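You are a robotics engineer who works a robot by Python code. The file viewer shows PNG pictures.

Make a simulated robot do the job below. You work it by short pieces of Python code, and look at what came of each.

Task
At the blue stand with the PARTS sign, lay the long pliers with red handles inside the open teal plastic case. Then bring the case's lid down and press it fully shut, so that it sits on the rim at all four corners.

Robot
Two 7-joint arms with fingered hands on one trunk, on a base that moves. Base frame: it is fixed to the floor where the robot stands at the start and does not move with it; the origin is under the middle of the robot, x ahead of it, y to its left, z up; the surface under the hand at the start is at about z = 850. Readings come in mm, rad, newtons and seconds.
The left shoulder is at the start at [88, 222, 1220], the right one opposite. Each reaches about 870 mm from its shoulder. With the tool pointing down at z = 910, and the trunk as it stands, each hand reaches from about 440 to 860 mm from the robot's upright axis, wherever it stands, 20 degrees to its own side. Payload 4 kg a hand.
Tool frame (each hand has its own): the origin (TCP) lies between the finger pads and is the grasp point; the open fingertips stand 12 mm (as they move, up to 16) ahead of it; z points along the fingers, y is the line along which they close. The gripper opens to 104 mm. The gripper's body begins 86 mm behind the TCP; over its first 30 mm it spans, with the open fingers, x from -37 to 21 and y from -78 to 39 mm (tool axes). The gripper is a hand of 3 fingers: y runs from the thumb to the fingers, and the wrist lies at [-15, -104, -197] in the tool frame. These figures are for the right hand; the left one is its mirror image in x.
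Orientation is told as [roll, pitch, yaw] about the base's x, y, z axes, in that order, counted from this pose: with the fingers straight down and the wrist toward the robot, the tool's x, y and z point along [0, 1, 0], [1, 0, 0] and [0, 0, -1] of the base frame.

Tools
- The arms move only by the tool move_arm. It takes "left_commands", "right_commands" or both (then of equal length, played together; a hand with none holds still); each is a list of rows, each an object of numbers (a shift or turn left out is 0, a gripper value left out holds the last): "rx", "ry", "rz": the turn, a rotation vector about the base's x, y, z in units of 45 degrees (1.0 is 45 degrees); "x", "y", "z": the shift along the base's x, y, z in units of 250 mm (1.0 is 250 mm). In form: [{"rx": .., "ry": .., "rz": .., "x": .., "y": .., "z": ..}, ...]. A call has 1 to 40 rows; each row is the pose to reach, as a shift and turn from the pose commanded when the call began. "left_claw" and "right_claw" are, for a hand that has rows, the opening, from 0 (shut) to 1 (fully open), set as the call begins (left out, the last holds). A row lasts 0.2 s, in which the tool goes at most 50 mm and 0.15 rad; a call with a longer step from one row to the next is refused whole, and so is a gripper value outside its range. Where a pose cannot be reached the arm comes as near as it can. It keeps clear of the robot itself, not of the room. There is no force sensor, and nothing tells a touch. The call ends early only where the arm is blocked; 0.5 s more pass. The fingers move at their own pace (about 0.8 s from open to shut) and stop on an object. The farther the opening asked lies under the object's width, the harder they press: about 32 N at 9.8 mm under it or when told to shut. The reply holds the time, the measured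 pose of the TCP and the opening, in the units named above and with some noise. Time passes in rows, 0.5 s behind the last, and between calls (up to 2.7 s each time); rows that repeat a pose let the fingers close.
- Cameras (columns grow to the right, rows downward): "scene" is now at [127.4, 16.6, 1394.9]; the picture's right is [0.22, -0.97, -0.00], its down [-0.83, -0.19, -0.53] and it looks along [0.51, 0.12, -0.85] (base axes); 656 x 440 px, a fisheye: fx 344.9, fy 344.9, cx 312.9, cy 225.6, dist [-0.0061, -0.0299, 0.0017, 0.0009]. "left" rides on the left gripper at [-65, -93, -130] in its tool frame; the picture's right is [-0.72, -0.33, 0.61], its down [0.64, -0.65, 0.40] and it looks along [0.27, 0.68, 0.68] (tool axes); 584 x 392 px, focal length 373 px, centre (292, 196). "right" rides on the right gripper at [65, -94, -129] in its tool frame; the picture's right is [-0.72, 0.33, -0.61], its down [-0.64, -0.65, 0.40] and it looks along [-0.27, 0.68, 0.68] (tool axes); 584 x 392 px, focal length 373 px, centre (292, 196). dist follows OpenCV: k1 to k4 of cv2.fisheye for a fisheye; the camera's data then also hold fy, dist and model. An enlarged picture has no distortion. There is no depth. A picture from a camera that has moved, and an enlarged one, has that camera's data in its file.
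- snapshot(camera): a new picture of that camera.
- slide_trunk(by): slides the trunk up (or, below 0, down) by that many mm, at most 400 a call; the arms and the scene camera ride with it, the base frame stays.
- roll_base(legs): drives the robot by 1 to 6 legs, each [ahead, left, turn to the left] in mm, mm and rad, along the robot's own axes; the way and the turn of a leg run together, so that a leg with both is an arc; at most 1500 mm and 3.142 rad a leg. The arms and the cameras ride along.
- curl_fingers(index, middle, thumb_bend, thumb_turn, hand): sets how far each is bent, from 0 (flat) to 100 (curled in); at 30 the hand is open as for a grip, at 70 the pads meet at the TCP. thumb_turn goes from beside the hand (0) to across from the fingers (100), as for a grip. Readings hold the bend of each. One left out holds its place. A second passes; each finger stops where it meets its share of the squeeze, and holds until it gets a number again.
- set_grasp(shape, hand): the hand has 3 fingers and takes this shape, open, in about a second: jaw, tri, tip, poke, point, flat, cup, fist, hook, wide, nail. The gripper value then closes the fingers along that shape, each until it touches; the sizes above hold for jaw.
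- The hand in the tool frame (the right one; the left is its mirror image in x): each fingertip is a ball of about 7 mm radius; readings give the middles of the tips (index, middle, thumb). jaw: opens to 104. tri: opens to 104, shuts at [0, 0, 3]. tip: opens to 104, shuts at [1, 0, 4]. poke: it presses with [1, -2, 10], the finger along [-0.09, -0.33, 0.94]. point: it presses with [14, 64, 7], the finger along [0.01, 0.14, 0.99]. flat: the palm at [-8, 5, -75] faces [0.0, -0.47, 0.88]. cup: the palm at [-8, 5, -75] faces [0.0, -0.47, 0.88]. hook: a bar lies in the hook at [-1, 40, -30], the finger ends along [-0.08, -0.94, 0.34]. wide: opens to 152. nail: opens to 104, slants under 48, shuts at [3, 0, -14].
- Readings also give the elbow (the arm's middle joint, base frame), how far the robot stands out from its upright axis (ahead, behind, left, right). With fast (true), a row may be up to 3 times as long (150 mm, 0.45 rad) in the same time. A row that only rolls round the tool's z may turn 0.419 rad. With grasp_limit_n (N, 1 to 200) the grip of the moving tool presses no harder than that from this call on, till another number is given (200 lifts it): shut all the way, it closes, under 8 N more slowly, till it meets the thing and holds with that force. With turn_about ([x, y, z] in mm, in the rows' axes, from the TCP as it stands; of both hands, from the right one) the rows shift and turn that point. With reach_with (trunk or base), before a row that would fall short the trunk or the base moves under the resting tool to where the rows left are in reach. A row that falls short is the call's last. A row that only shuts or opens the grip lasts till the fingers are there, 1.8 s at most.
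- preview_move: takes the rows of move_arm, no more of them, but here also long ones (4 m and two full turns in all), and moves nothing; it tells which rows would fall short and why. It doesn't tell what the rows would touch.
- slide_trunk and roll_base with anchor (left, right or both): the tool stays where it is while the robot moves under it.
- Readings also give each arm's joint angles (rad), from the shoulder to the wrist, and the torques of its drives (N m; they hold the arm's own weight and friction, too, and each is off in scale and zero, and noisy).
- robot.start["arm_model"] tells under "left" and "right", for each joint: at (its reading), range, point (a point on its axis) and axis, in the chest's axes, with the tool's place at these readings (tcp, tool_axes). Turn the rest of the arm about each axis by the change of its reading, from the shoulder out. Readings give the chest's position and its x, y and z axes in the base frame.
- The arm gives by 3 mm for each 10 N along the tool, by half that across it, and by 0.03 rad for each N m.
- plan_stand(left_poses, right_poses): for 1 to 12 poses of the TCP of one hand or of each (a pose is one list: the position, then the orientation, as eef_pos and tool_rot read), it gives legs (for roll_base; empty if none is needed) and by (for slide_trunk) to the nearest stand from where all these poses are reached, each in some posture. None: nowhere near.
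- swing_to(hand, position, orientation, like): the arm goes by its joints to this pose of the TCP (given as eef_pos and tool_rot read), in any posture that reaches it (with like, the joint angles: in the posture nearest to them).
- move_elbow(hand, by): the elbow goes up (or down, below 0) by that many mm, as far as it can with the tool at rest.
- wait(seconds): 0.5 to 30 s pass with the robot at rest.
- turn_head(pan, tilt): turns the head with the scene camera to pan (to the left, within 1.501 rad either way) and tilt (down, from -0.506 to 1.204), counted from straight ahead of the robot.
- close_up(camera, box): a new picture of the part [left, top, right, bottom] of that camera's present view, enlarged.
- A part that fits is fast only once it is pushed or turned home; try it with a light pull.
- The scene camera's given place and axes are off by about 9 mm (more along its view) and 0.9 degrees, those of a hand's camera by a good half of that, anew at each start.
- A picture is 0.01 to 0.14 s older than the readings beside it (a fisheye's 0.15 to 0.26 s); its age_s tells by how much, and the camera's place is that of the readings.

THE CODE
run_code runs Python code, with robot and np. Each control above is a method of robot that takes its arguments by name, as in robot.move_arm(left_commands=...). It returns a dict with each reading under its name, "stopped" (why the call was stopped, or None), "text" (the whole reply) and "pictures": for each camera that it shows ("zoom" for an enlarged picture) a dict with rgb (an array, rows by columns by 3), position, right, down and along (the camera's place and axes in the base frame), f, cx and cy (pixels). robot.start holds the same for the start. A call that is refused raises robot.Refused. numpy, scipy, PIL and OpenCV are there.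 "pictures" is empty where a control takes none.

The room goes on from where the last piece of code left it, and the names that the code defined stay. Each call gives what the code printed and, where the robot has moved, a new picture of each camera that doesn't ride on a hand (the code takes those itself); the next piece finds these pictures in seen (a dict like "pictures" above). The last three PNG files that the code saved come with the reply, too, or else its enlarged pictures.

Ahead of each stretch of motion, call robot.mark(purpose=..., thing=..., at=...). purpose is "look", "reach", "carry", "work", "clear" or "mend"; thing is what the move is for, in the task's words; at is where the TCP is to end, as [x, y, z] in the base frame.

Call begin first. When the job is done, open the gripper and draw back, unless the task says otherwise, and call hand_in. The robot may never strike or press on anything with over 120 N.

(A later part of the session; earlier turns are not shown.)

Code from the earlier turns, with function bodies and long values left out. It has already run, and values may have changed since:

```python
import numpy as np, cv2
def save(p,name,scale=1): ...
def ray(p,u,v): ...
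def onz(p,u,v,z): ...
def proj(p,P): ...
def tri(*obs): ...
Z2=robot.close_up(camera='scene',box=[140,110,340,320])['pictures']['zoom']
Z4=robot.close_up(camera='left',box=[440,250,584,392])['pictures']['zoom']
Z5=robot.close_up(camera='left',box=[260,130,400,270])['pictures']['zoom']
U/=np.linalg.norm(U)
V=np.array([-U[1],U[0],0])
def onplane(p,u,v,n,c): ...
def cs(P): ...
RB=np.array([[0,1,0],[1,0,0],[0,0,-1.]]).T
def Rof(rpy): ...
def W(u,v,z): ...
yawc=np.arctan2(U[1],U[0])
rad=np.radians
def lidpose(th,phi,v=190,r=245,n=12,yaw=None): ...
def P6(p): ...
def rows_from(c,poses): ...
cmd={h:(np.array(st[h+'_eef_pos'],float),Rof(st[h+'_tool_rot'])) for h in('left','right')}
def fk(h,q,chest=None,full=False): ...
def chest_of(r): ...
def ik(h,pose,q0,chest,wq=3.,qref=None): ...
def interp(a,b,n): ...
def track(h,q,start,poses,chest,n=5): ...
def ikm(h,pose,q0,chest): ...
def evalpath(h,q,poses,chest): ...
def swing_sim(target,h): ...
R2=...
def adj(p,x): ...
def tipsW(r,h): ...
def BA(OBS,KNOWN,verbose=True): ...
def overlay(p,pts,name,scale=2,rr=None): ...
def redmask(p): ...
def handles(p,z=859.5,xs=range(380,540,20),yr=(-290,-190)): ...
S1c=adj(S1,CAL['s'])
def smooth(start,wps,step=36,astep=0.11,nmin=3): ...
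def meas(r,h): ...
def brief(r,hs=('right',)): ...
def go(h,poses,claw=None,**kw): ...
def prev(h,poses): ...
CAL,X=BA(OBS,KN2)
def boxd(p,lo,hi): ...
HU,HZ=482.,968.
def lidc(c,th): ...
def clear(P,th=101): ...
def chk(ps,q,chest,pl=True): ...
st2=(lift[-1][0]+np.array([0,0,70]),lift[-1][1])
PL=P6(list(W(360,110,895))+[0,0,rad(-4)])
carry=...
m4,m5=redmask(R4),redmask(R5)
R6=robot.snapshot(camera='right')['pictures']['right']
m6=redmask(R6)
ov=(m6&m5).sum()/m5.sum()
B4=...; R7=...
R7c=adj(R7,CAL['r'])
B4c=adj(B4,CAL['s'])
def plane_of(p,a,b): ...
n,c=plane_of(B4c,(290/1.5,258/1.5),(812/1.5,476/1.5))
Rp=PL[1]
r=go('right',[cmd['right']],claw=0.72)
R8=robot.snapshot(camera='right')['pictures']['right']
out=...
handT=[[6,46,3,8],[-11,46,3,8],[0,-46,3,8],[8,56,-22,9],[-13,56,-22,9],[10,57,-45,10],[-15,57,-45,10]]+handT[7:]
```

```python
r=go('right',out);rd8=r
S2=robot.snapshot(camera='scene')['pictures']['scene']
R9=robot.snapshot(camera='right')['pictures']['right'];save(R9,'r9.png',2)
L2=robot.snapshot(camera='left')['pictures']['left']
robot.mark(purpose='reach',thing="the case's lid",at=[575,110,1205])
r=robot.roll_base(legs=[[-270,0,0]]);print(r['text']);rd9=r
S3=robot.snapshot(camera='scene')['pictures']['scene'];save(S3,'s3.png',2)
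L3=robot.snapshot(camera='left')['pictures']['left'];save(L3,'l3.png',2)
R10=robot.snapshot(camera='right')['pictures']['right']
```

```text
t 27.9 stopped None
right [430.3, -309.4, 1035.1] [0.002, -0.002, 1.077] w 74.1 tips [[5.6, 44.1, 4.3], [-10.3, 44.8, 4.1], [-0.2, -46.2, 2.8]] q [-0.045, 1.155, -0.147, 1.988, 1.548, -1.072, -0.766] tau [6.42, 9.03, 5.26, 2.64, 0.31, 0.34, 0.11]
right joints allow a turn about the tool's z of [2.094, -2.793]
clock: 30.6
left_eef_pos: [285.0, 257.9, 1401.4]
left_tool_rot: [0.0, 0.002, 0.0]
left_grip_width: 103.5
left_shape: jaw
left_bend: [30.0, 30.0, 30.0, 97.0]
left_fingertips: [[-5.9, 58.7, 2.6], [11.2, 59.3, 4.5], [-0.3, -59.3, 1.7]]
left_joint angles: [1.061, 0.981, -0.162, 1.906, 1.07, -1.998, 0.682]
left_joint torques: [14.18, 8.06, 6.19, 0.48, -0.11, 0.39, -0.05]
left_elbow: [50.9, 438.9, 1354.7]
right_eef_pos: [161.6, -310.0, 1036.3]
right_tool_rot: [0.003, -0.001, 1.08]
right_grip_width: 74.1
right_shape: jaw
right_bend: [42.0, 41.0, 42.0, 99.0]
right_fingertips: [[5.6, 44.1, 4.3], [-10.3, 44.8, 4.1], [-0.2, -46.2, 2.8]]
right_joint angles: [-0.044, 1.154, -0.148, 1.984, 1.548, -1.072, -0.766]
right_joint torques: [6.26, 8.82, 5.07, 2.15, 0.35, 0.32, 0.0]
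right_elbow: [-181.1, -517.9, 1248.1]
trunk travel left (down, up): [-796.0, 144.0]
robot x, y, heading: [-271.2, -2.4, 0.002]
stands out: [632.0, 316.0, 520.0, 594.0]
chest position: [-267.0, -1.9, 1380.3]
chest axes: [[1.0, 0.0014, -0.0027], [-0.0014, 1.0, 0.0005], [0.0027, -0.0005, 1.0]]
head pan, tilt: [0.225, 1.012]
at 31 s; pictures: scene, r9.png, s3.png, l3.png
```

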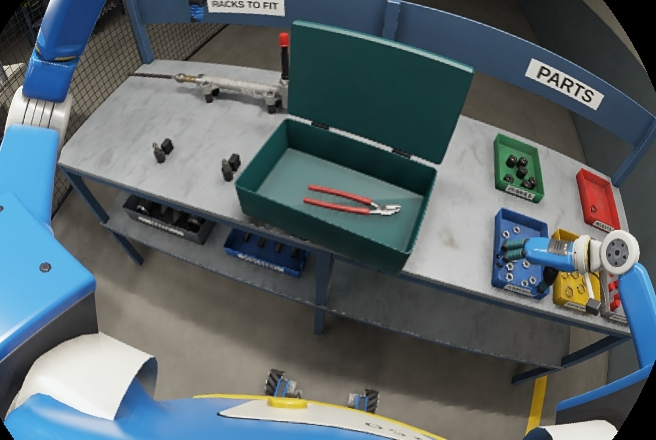

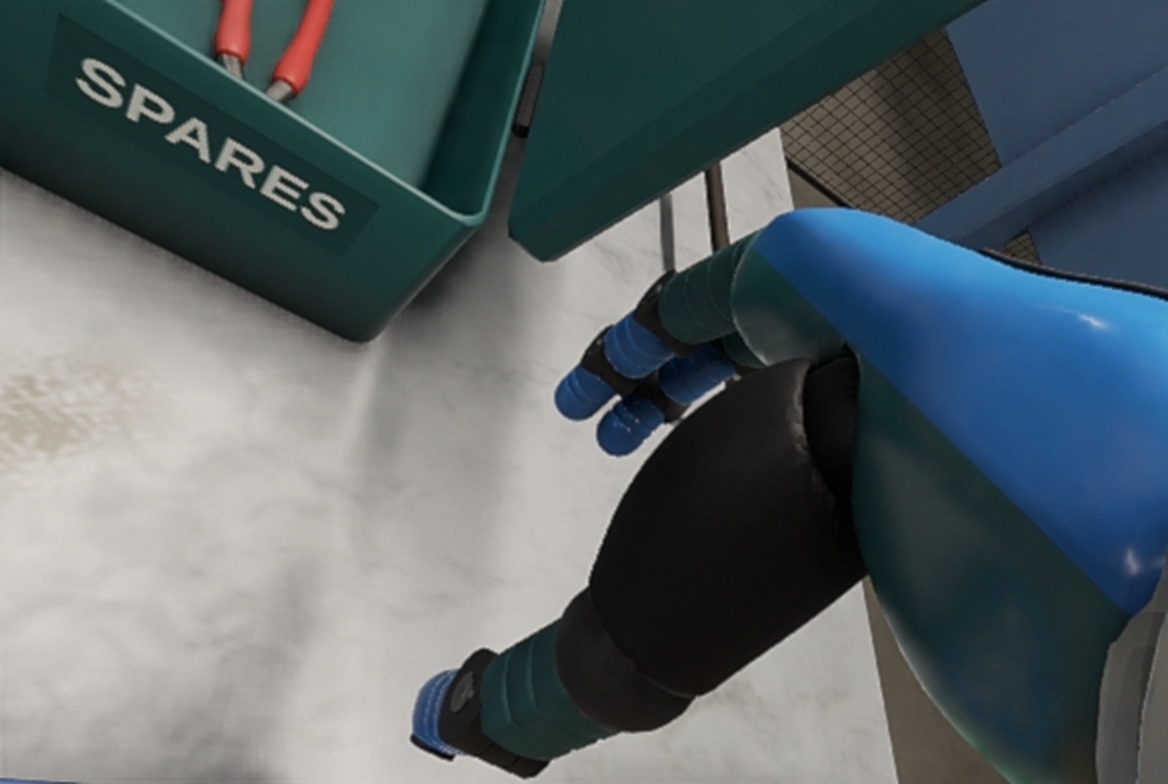

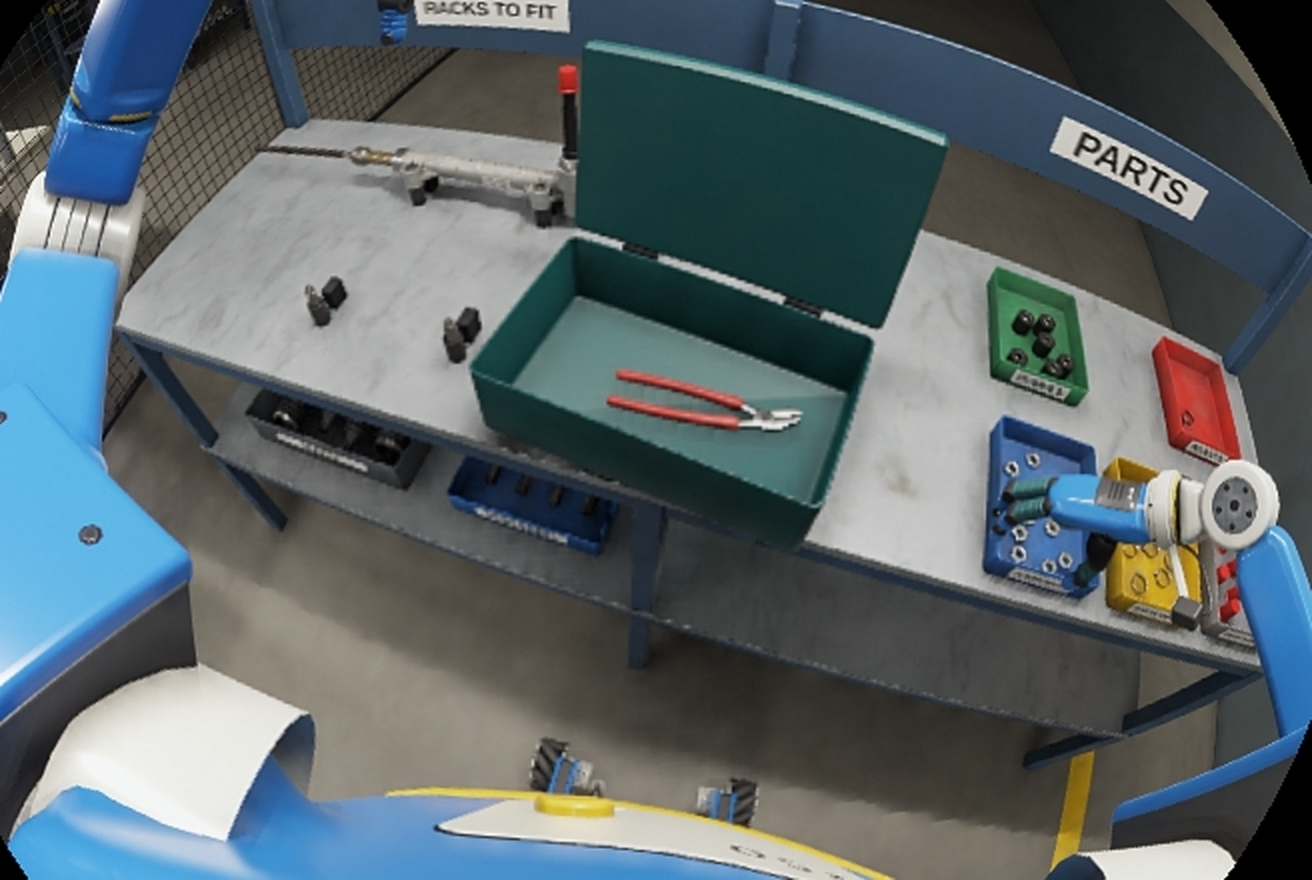

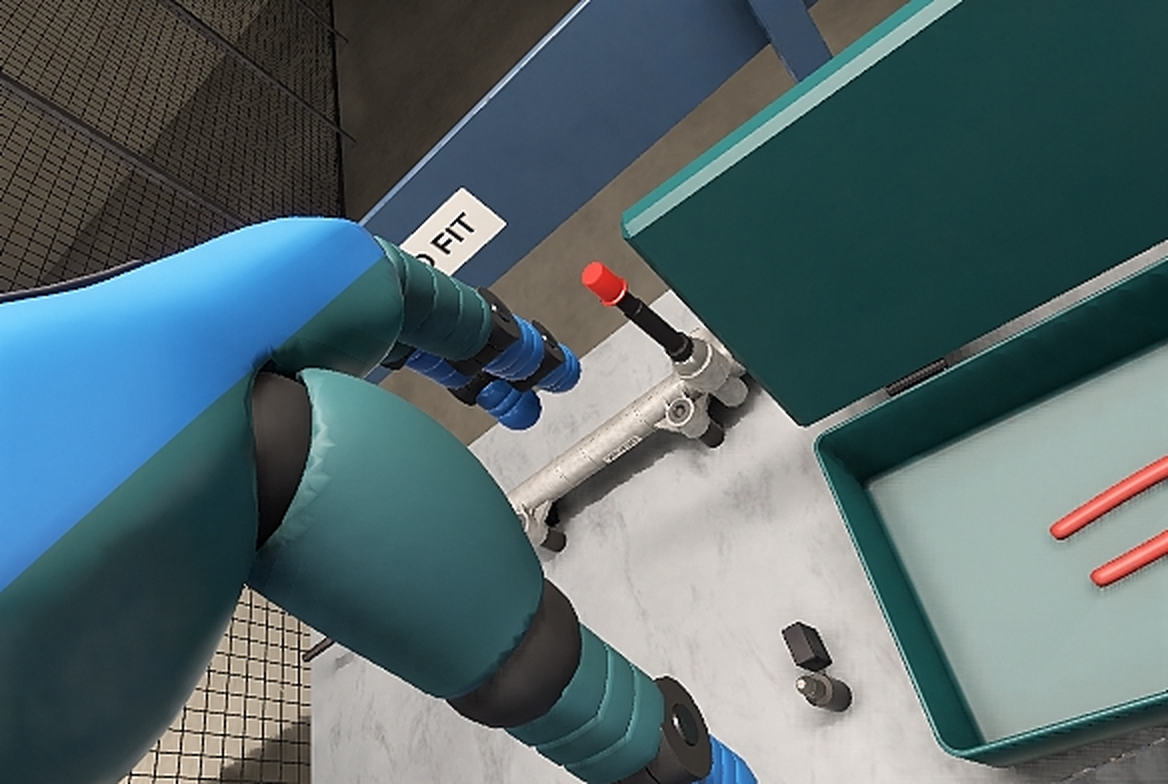

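```python
S3c=adj(S3,CAL['s']);L3c=adj(L3,CAL['l']);R9c=adj(R9,CAL['r']);R10c=adj(R10,CAL['r']);Z5c=adj(Z5,CAL['l'])
C1=robot.close_up(camera='scene',box=[225,10,485,285])['pictures']['zoom'];C1c=adj(C1,CAL['s'])
print('TLc',tri((L3c,632/2,237/2),(Z5c,247,212),(S3c,587/2,52/2),(S1c,246,52)))
print('BL',tri((L3c,806/2,426/2),(adj(Z4,CAL['l']),297,272),(adj(Z2,CAL['s']),360,102),(S3c,578/2,229/2)))
print('rimFL',tri((L3c,950/2,757/2),(S3c,472/2,368/2),(B4c,36/1.5,490/1.5)))
print('hingeL',tri((L3c,916/2,377/2),(S3c,640/2,250/2),(B4c,398/1.5,201/1.5)))
print('hingeR',tri((R9c,527/2,100/2),(S3c,803/2,305/2),(B4c,723/1.5,330/1.5)))
print('lid side R9',[cs(onplane(R9c,u/2,v/2,V,-68)) for u,v in [(510,236),(543,262),(556,259),(960,15),(520,215),(860,8)]])
print('lid side R2',[cs(onplane(adj(R2,CAL['r']),u/2,v/2,V,-68)) for u,v in [(512,268),(535,293),(548,291),(1003,52),(1016,25)]])
def W2(th,r,n,v,hu=None,hz=None):
    t=rad(th);return W(HU-r*np.cos(t)+n*np.sin(t),v,HZ+r*np.sin(t)+n*np.cos(t))
pts=[W(u,v,965) for u in (222,480) for v in (-65,352)]+[W2(101,r_,n_,v) for r_ in (0,260) for n_ in (0,30) for v in (-69,357)]
overlay(C1c,pts,'z1.png',1.6);overlay(R10c,pts,'z2.png',2);overlay(L3c,pts,'z3.png',2)
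```

```text
TLc (array([ 594.6,  239.7, 1215.5]), [1.3369060507513404, 1.7562726096152625, 0.6882030396210432, 1.1344171091841222])
BL (array([549. , 248.4, 972.2]), [0.7139454366032525, 0.7787649783688206, 1.4051466064714193, 1.4489431314319074])
rimFL (array([292.2, 302.1, 965.3]), [2.5192480334243084, 2.3877981349081923, 1.9921528134790223])
hingeL (array([521.5, 155.4, 974.3]), [1.0640081690532295, 0.9768458961478527, 1.5236497443719628])
hingeR (array([480.1, -60.4, 968. ]), [2.9500937894213486, 2.949998397129637, 0.8013948888045932])
lid side R9 [array([484.2, -68. , 974.4]), array([502.8, -68. , 972. ]), array([505.8, -68. , 977.2]), array([ 534.2,  -68. , 1139.4]), array([480.9, -68. , 986.5]), array([ 511. ,  -68. , 1121.9])]
lid side R2 [array([486.8, -68. , 976.4]), array([505.8, -68. , 975.3]), array([509.8, -68. , 983.2]), array([ 551.4,  -68. , 1217.3]), array([ 546.1,  -68. , 1225. ])]
at 31 s; pictures: z1.png, z2.png, z3.png
```

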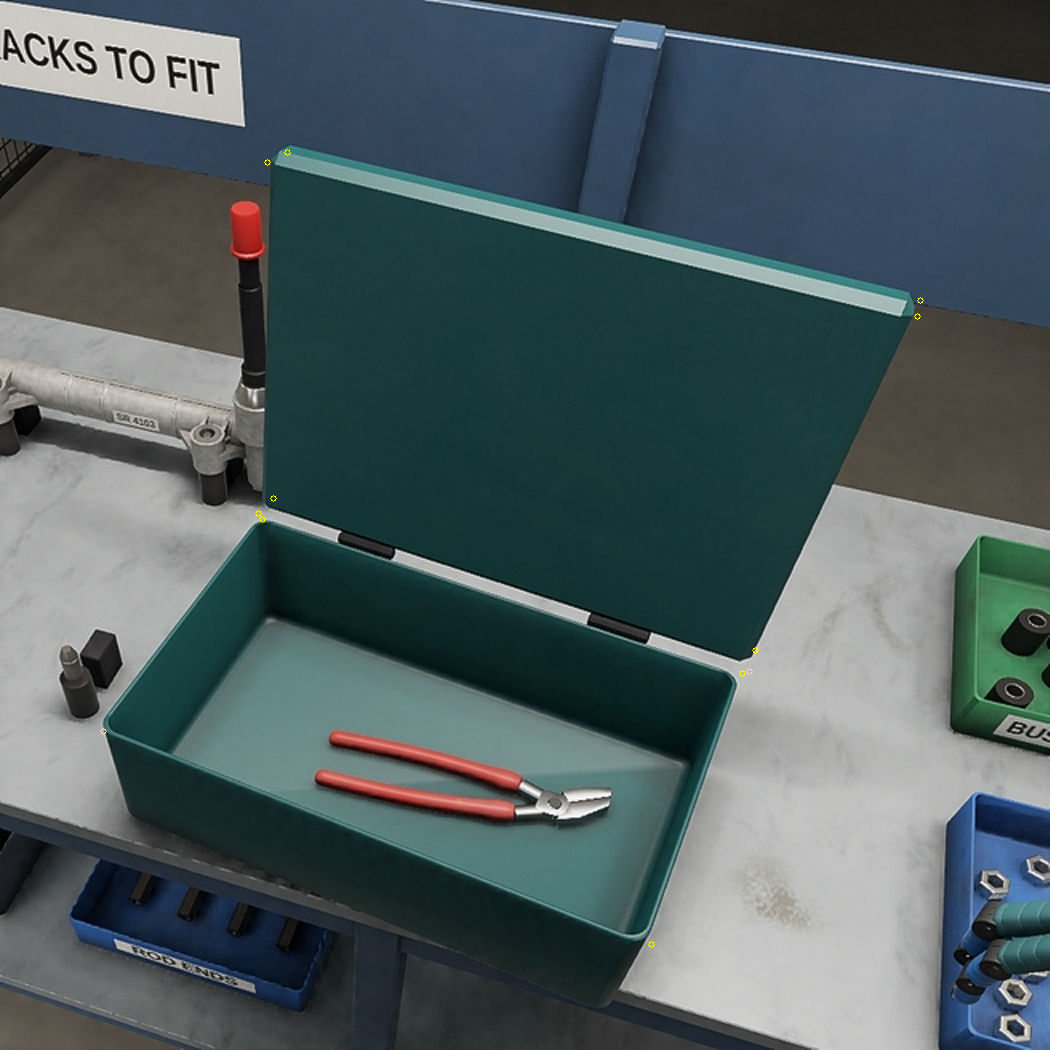

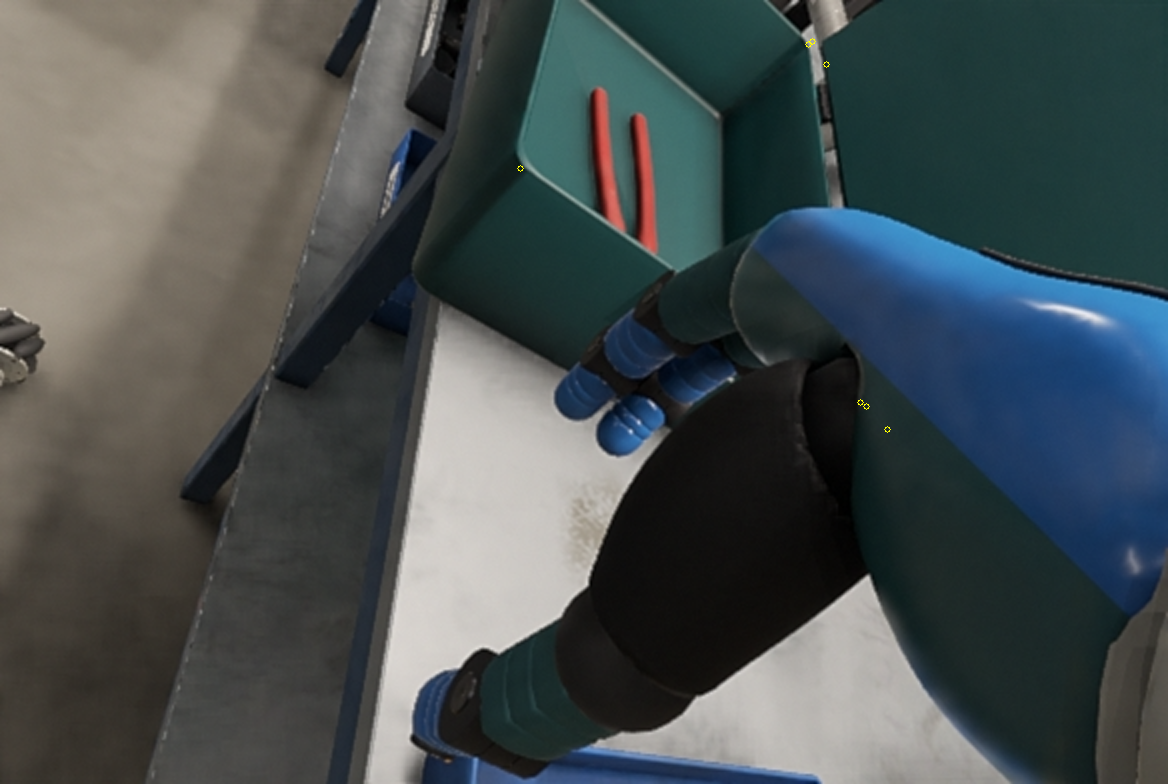

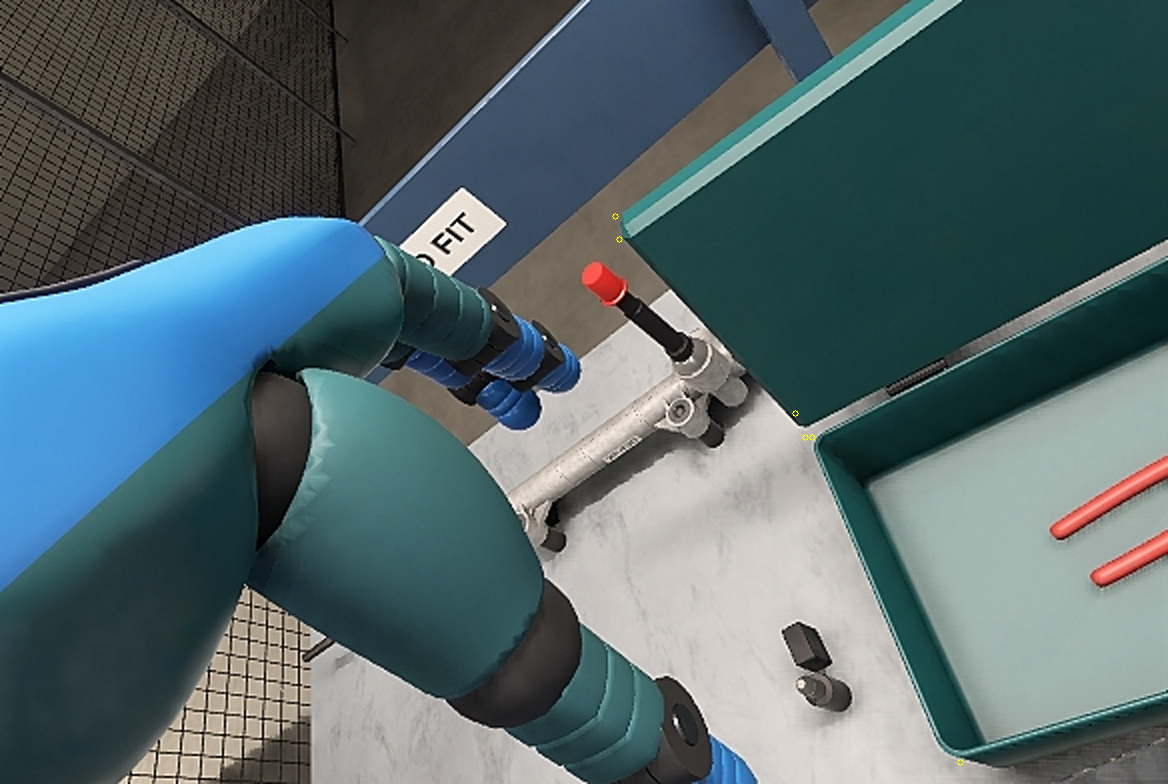

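```python
HU,HZ=481.,969.
cmd['left']=meas(rd9,'left');cmd['right']=meas(rd9,'right')
VV=205
def phi_of(th): return 15+(101.5-th)*(60-15)/(101.5-8)
def LP(th,r=221,n=10,phi=None,v=None):
    return (W2(th,r,n,VV if v is None else v),Rof([0,-rad(phi_of(th) if phi is None else phi),yawc]))
a0=LP(101.5)
appr=smooth(cmd['left'],[(W(470,VV+15,1305),Rof([0,-rad(15),yawc*.8])),(W(530,VV,1252),Rof([0,-rad(18),yawc])),LP(101.5,r=250,phi=16),a0],step=38)
arc=[LP(t) for t in np.linspace(101.5,8,20)[1:]]
q=np.array(rd9['left_joint angles']);ch=chest_of(rd9)
def tipsl(p,R,w=36):
    T=R.as_matrix()@RB;return [cs(p+T@np.array(x)) for x in ([0,w,4],[0,-w,3])]
for p,R in appr+arc:
    q,e,m=ikm('left',(p,R),q,ch);f,t=tipsl(p,R)
    print(cs(p),'finger',f[[0,2]],lidc(f,101.5)[[0,2]],'thumb',t[[0,2]],'m %.2f j%d e%.0f'%(m.min(),m.argmin()+1,e),'elb',fk('left',q,ch,True)[2][3].round())
prev('left',appr+arc)
```

```text
[ 243.7  302.6 1399.2] finger [ 279.1 1395.8] [ 378. -283.] thumb [ 208.4 1395.6] m 0.44 j6 e0 elb [  -1.  479. 1453.]
[ 272.1  290.5 1393.7] finger [ 307.8 1391.5] [ 379.5 -254. ] thumb [ 236.8 1388.9] m 0.48 j6 e0 elb [  18.  466. 1447.]
[ 304.6  277.3 1384.8] finger [ 340.4 1384. ] [ 378.6 -220.5] thumb [ 269.4 1378.6] m 0.53 j6 e0 elb [  38.  451. 1439.]
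[ 336.1  265.  1373.8] finger [ 372.1 1374.3] [ 375.4 -187.5] thumb [ 301.1 1366.4] m 0.59 j6 e0 elb [  55.  435. 1431.]
[ 366.7  253.6 1361. ] finger [ 402.7 1362.7] [ 370.1 -155.2] thumb [ 331.9 1352.4] m 0.65 j6 e0 elb [  70.  419. 1422.]
[ 396.5  243.2 1346.6] finger [ 432.4 1349.5] [ 363.2 -123.4] thumb [ 361.8 1336.9] m 0.72 j6 e0 elb [  83.  402. 1413.]
[ 425.4  233.6 1331.2] finger [ 461.3 1335.1] [354.8 -92.3] thumb [ 391.  1320.4] m 0.80 j6 e0 elb [  95.  385. 1404.]
[ 453.6  224.8 1314.9] finger [ 489.4 1319.8] [345.4 -61.7] thumb [ 419.5 1303.2] m 0.88 j6 e0 elb [ 105.  366. 1395.]
[ 481.7  216.6 1297.7] finger [ 517.4 1303.6] [335.1 -31. ] thumb [ 447.9 1285.1] m 0.97 j6 e0 elb [ 115.  345. 1387.]
[ 510.9  208.6 1276.1] finger [ 546.5 1283. ] [320.7   1.6] thumb [ 477.5 1262.5] m 1.06 j2 e0 elb [ 124.  320. 1377.]
[ 530.9  205.  1250. ] finger [ 566.4 1257.3] [299.6  26.2] thumb [ 497.6 1236. ] m 0.95 j4 e0 elb [ 129.  300. 1367.]
[ 540.5  205.  1216. ] finger [ 576.2 1222.2] [267.1  42.8] thumb [ 506.7 1203.1] m 0.82 j4 e0 elb [ 133.  280. 1357.]
[ 538.2  205.  1193.9] finger [ 574.  1199.5] [244.4  45.2] thumb [ 504.3 1181.4] m 0.81 j4 e0 elb [ 132.  278. 1347.]
[ 534.9  205.  1183.6] finger [ 570.7 1189. ] [233.5  44. ] thumb [ 500.9 1171.4] m 0.83 j4 e0 elb [ 130.  281. 1342.]
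[ 516.3  205.  1187.4] finger [ 551.8 1194.3] [234.9  24.5] thumb [ 482.8 1173.8] m 1.00 j2 e0 elb [ 120.  313. 1333.]
[ 497.4  205.  1189.6] finger [ 532.6 1198. ] [234.7   4.9] thumb [ 464.5 1174.6] m 1.07 j2 e0 elb [ 109.  338. 1323.]
[ 478.4  205.  1190.2] finger [ 513.3 1200.1] [232.8 -14.4] thumb [ 446.2 1173.9] m 1.12 j2 e0 elb [  97.  359. 1314.]
[ 459.4  205.  1189.2] finger [ 493.9 1200.4] [229.4 -33.5] thumb [ 427.9 1171.5] m 1.02 j4 e0 elb [  84.  376. 1303.]
[ 440.6  205.  1186.5] finger [ 474.6 1199.2] [224.3 -52.2] thumb [ 409.9 1167.6] m 0.91 j4 e0 elb [  71.  392. 1292.]
[ 422.1  205.  1182.2] finger [ 455.5 1196.3] [217.7 -70.3] thumb [ 392.2 1162.1] m 0.82 j4 e0 elb [  56.  405. 1280.]
[ 404.   205.  1176.4] finger [ 436.8 1191.9] [209.6 -87.7] thumb [ 374.9 1155. ] m 0.73 j4 e0 elb [  41.  416. 1267.]
[ 386.5  205.  1169. ] finger [ 418.6 1185.8] [ 200.  -104.3] thumb [ 358.3 1146.5] m 0.66 j4 e0 elb [  24.  425. 1253.]
[ 369.7  205.  1160.2] finger [ 401.1 1178.3] [ 189.2 -120. ] thumb [ 342.5 1136.5] m 0.60 j4 e0 elb [   7.  432. 1239.]
[ 353.7  205.  1150. ] finger [ 384.3 1169.3] [ 177.  -134.7] thumb [ 327.5 1125.1] m 0.56 j4 e0 elb [ -11.  437. 1224.]
[ 338.7  205.  1138.4] finger [ 368.5 1159. ] [ 163.7 -148.2] thumb [ 313.5 1112.5] m 0.52 j4 e0 elb [ -31.  440. 1208.]
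[ 324.7  205.  1125.5] finger [ 353.6 1147.4] [ 149.4 -160.4] thumb [ 300.6 1098.6] m 0.50 j4 e0 elb [ -51.  440. 1192.]
[ 311.8  205.  1111.5] finger [ 339.8 1134.6] [ 134.1 -171.4] thumb [ 288.9 1083.7] m 0.50 j4 e0 elb [ -73.  438. 1176.]
[ 300.2  205.  1096.5] finger [ 327.2 1120.7] [ 118.  -180.9] thumb [ 278.4 1067.7] m 0.51 j4 e0 elb [ -94.  433. 1160.]
[ 289.9  205.  1080.5] finger [ 315.9 1105.8] [ 101.1 -189. ] thumb [ 269.4 1050.8] m 0.54 j4 e0 elb [-116.  426. 1145.]
[ 281.1  205.  1063.7] finger [ 306. 1090.] [  83.7 -195.6] thumb [ 261.8 1033.2] m 0.58 j4 e0 elb [-136.  416. 1131.]
[ 273.7  205.  1046.2] finger [ 297.5 1073.5] [  65.9 -200.7] thumb [ 255.6 1014.9] m 0.63 j4 e0 elb [-151.  407. 1122.]
[ 267.8  205.  1028.2] finger [ 290.5 1056.4] [  47.7 -204.1] thumb [251.1 996.2] m 0.70 j4 e0 elb [-154.  405. 1120.]
[ 263.5  205.  1009.7] finger [ 285.  1038.8] [  29.4 -206. ] thumb [248.1 977. ] m 0.78 j4 e0 elb [-150.  404. 1120.]
every row is in reach
left fingertips at the last pose, as now bent (base frame): [[326.0, 137.0, 1060.0], [331.0, 153.0, 1060.0], [269.0, 154.0, 959.0]]
at 31 s; pictures: scene
```

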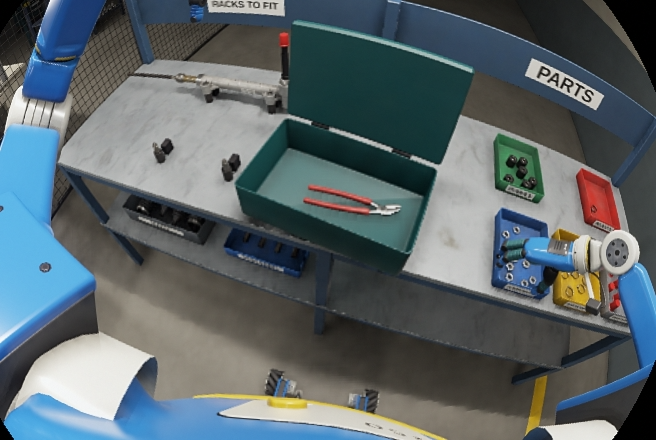

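```python
a0=LP(101.5,n=12)
appr=smooth(cmd['left'],[(W(470,VV+15,1305),Rof([0,-rad(15),yawc*.8])),(W(532,VV,1252),Rof([0,-rad(18),yawc])),LP(101.5,r=250,n=12,phi=16),a0],step=38)
robot.mark(purpose='reach',thing="the case's lid",at=[float(x) for x in a0[0]])
r=go('left',appr,claw=0.68);rd10=r
L4=robot.snapshot(camera='left')['pictures']['left'];save(L4,'l4.png',2)
C2=robot.close_up(camera='scene',box=[260,0,420,130])['pictures']['zoom'];save(C2,'z2.png',1.3)
```

```text
t 34.6 stopped None
left [565.1, 94.6, 1184.7] [-0.004, -0.261, -0.197] w 71.6 tips [[-6.4, 42.4, 4.1], [11.2, 41.9, 4.3], [-0.5, -43.0, 2.4]] q [1.19, 0.428, -0.665, 0.89, 0.674, -0.888, 0.382] tau [20.15, 7.63, 6.51, 4.07, 0.11, 0.6, -0.03]
left joints allow a turn about the tool's z of [0.524, -1.047]
at 35 s; pictures: scene, l4.png, z2.png
```

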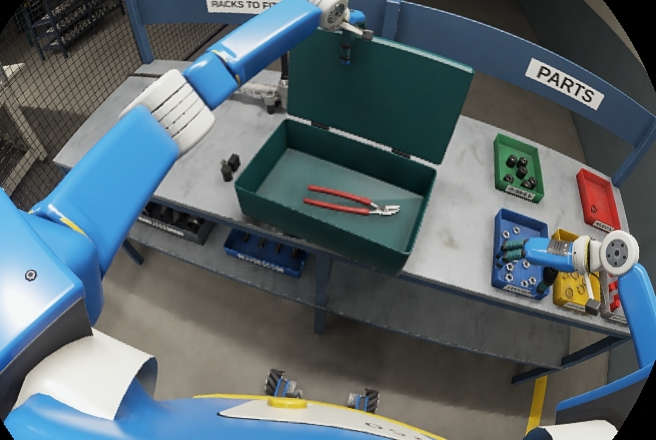

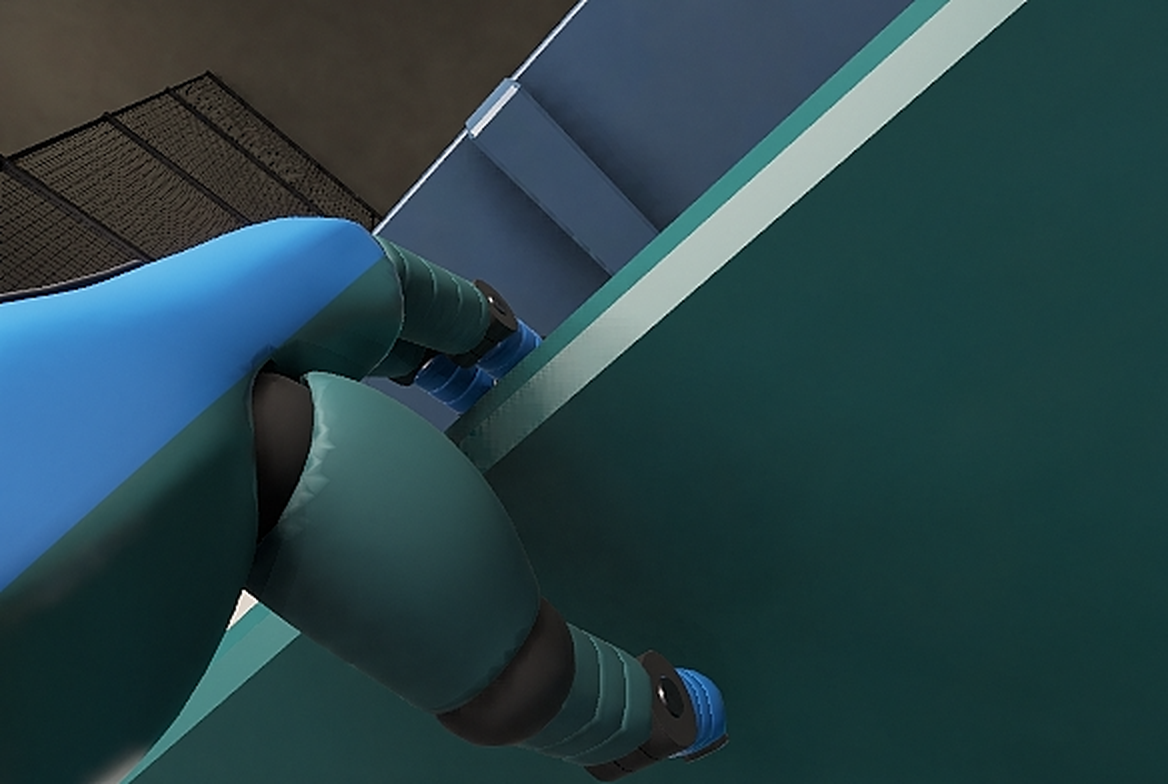

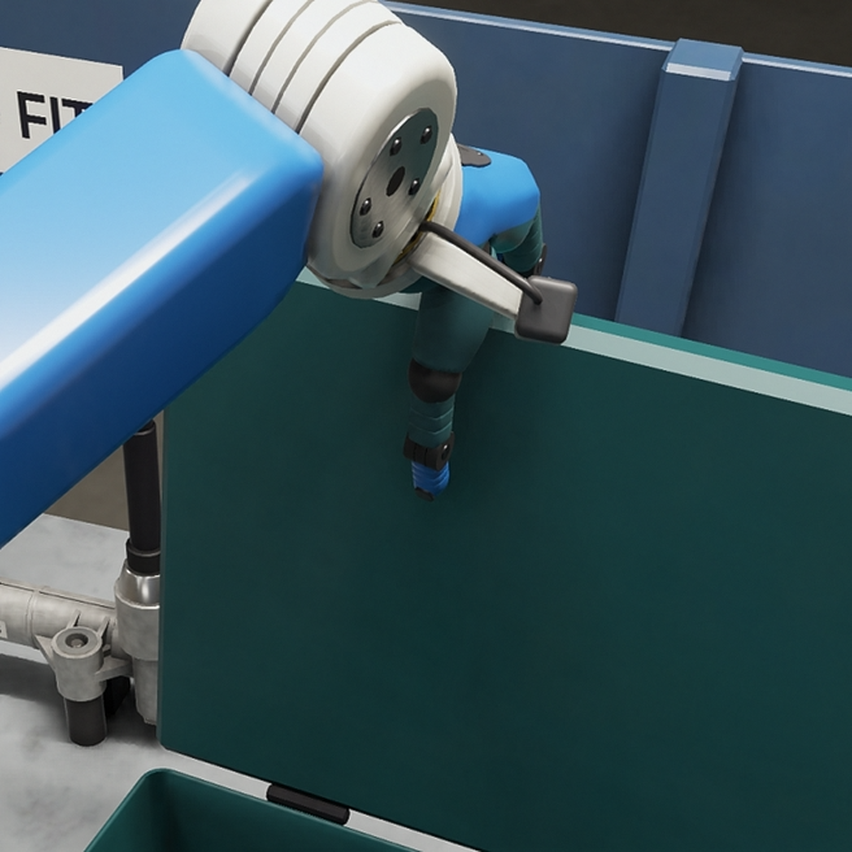

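```python
robot.mark(purpose='work',thing="the case's lid",at=[float(x) for x in LP(8)[0]])
ths=[100.5,98.5,95.5,92,88,83.5,78.5,73,67,61,55,49,43.5,39,36,35]
r=go('left',[LP(t) for t in ths],claw=0.55);rd11=r
L5=robot.snapshot(camera='left')['pictures']['left'];save(L5,'l5.png',2)
R11=robot.snapshot(camera='right')['pictures']['right'];save(R11,'r11.png',2)
C3=robot.close_up(camera='scene',box=[225,10,485,285])['pictures']['zoom']
pts=[W(u,v,965) for u in (222,480) for v in (-65,352)]+[W2(35,r_,n_,v) for r_ in (0,258) for n_ in (0,28) for v in (-68,355)]
overlay(adj(C3,CAL['s']),pts,'z1.png',1.6)
```

```text
t 38.2 stopped None
left [337.3, 140.3, 1106.0] [0.001, -0.825, -0.199] w 58.1 tips [[-6.2, 36.6, 3.8], [10.8, 34.5, 4.9], [0.0, -37.5, 2.6]] q [0.168, 0.632, -0.524, 2.021, -0.438, -0.616, 1.049] tau [10.59, 6.01, 7.13, 6.54, -0.25, 0.44, -0.03]
left joints allow a turn about the tool's z of [5.585, -1.222]
at 38 s; pictures: scene, l5.png, r11.png, z1.png
```

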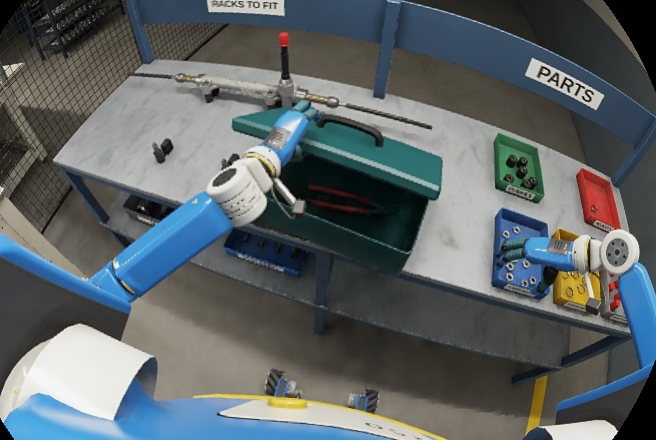

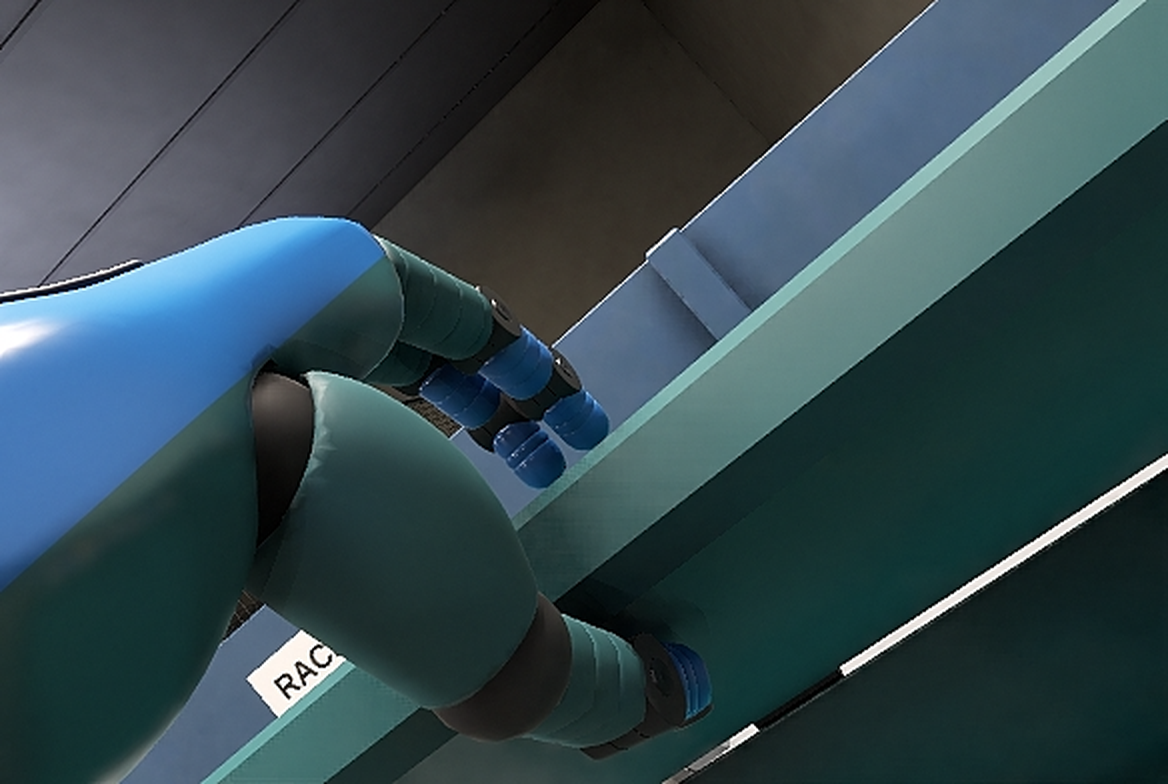

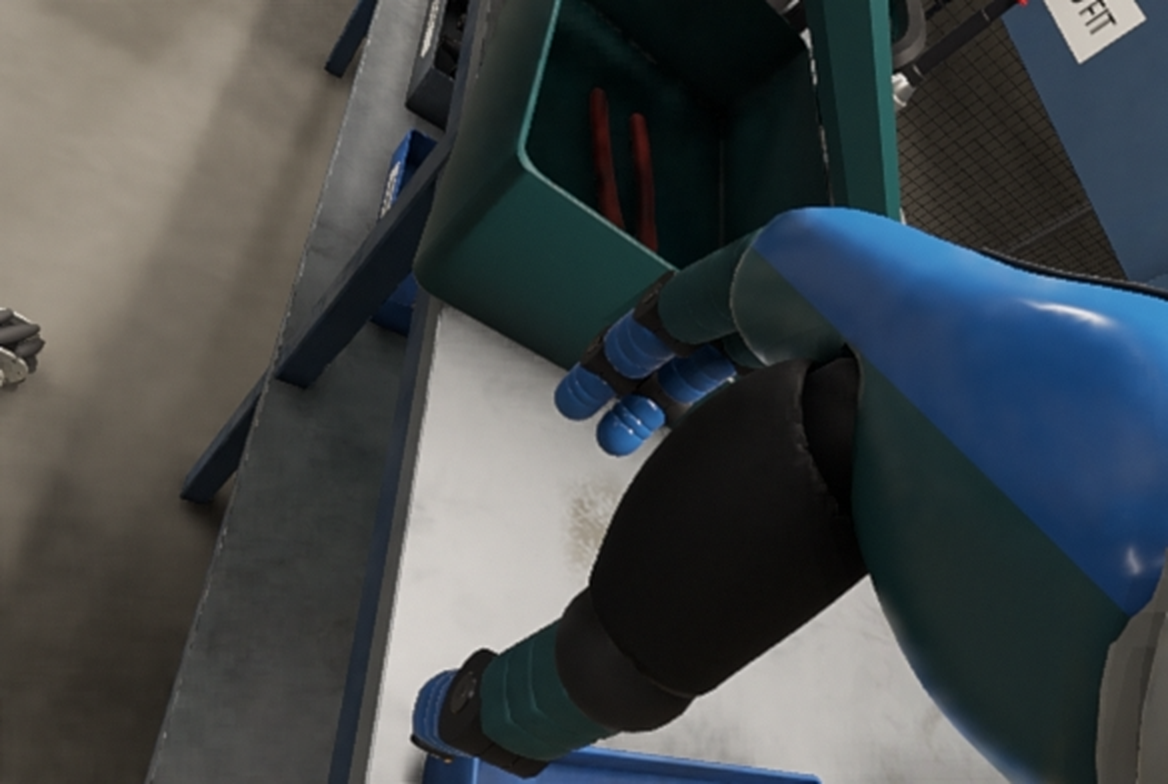

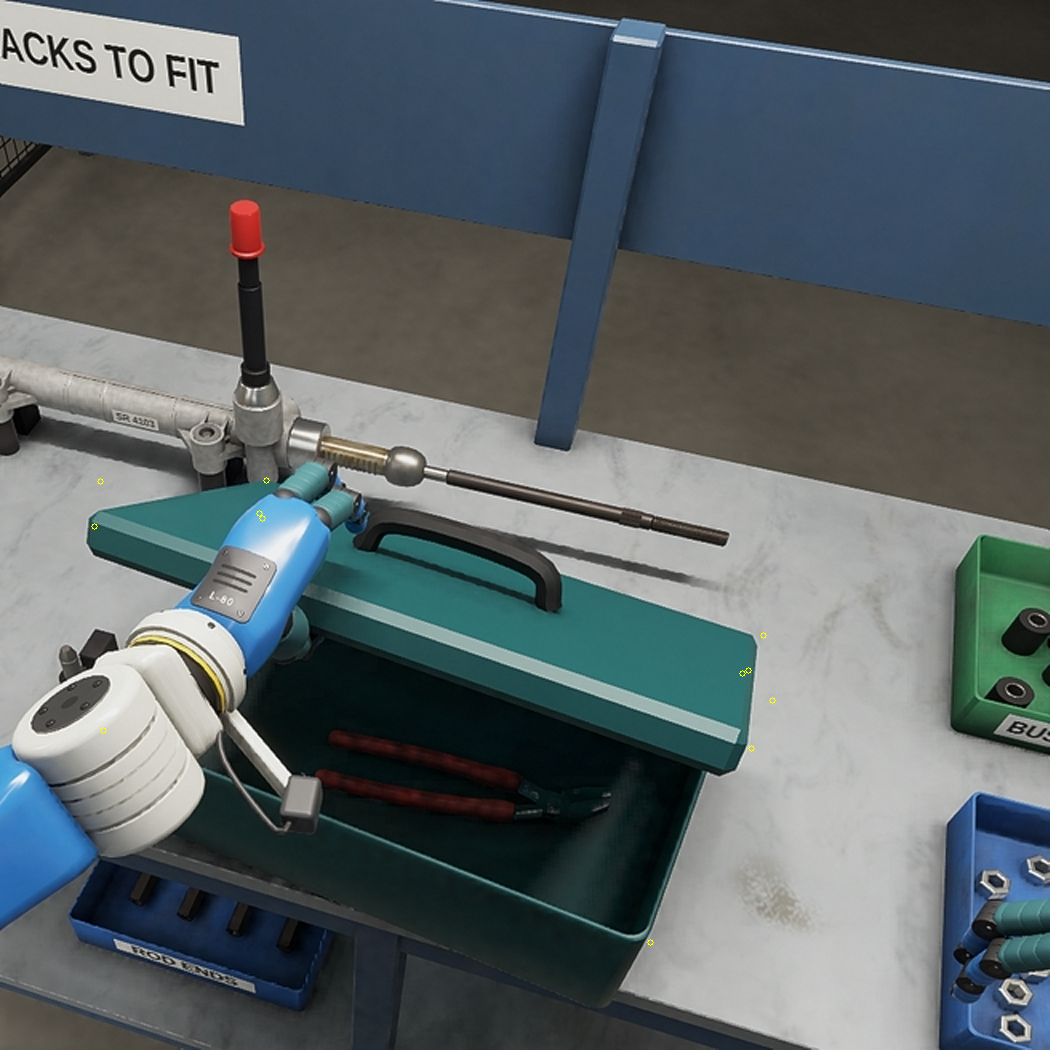

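```python
L5c=adj(L5,CAL['l']);p,R=meas(rd11,'left');T=R.as_matrix()@RB
sk=[]
for n,(u,v,rp) in dict(tip=(680,680,32),IP=(628,695,50),ph=(580,685,60),MCP=(500,672,72),then=(400,540,130)).items():
    P=onplane(L5c,u/2,v/2,T[:,0],T[:,0]@p);t=T.T@(P-p);rr=rp/2*((P-L5c['position'])@L5c['along'])/L5c['f']
    sk.append((t,rr));print(n,t,round(rr,1))
for th,phi in [(8,60),(8,66),(7,66),(7,70)]:
    p_,R_=LP(th,phi=phi);T_=R_.as_matrix()@RB
    print(th,phi,[(cs(p_+T_@t)[[0,2]].round().tolist(),round(cs(p_+T_@t)[2]-rr),round(cs(p_+T_@t)[2]+rr)) for t,rr in sk], 'finger',cs(p_+T_@np.array([0,35,4])))
C3c=adj(C3,CAL['s'])
for n,(u,v) in dict(a=(724,773),b=(745,745),c=(738,729)).items():
    P=cs(onplane(C3c,u/1.6,v/1.6,V,-62));print(n,P,lidc(P,31))
print('handle feet',[lidc(cs(onplane(C3c,u/1.6,v/1.6,W(np.sin(rad(31)),0,np.cos(rad(31))),W(np.sin(rad(31)),0,np.cos(rad(31)))@W2(31,0,28,0))),31) for u,v in [(364,547),(549,608)]])
print('rim front',[cs(onz(C3c,u/1.6,v/1.6,965)) for u,v in [(330,808),(620,935)]], cs(tri((adj(R11,CAL['r']),523/2,158/2),(C3c,641/1.6,938/1.6))[0]))
```

```text
tip [ -0.  -33.8   4.6] 6.4
IP [ -0.  -40.1 -17.6] 8.7
ph [ -0.  -40.2 -31.3] 9.7
MCP [ -0.  -41.  -50.3] 10.4
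then [  0.  -21.8 -64.9] 19.3
8 60 [([251.0, 978.0], 972, 985), ([228.0, 984.0], 975, 992), ([216.0, 990.0], 981, 1000), ([199.0, 999.0], 989, 1010), ([196.0, 1023.0], 1004, 1043)] finger [ 284.5  205.  1038. ]
8 66 [([254.0, 977.0], 971, 983), ([231.0, 980.0], 971, 989), ([219.0, 986.0], 976, 995), ([201.0, 993.0], 982, 1003), ([195.0, 1016.0], 997, 1035)] finger [ 281.4  205.  1040. ]
7 66 [([253.0, 973.0], 967, 980), ([230.0, 976.0], 968, 985), ([218.0, 982.0], 972, 992), ([200.0, 989.0], 978, 999), ([195.0, 1012.0], 993, 1032)] finger [ 280.8  205.  1036.2]
7 70 [([256.0, 973.0], 966, 979), ([233.0, 974.0], 965, 983), ([220.0, 979.0], 969, 988), ([202.0, 985.0], 974, 995), ([194.0, 1008.0], 988, 1027)] finger [ 278.6  205.  1037.4]
a [ 274.8  -62.  1084.3] [236.1 -62.   -7.3]
b [ 253.1  -62.  1135.4] [281.  -62.   25.3]
c [ 313.  -62. 1082.] [202.2 -62.   10.3]
handle feet [array([125.5, 217.1,  28. ]), array([130. ,  77.2,  28. ])]
rim front [array([230.2, 170.3, 965. ]), array([219.1, -45. , 965. ])] [221.4 -58.  966.6]
at 38 s; pictures: none, as the robot has not moved
```

```python
ps=[LP(t,phi=f) for t,f in [(33.5,48),(30,50),(25,53),(20,56),(15.5,58.5),(12,60.5),(9.5,62),(8,62.5)]]
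e=ps[-1]
ps+=[(e[0]-U*d,e[1]) for d in (7,15,23,30,37,44,50)]
prev('left',ps)
r=go('left',ps);rd12=r
L6=robot.snapshot(camera='left')['pictures']['left'];save(L6,'l6.png',2)
D1=robot.close_up(camera='right',box=[190,0,400,150])['pictures']['zoom'];save(D1,'z2.png',2)
C4=robot.close_up(camera='scene',box=[215,80,465,290])['pictures']['zoom'];save(C4,'z1.png',1.6)
```

```text
every row is in reach
left fingertips at the last pose, as now bent (base frame): [[266.0, 149.0, 1041.0], [269.0, 166.0, 1040.0], [233.0, 161.0, 977.0]]
t 42.3 stopped None
left [246.7, 159.8, 1010.8] [-0.012, -1.088, -0.195] w 56.6 tips [[-6.2, 36.6, 3.8], [10.8, 34.5, 4.9], [-0.5, -35.5, 3.0]] q [-0.353, -0.017, -0.089, 1.815, -0.747, 0.34, 0.731] tau [3.63, -0.16, 0.79, 6.98, 0.5, 0.7, 0.0]
left joints allow a turn about the tool's z of [5.236, -0.175]
at 42 s; pictures: scene, l6.png, z2.png, z1.png
```

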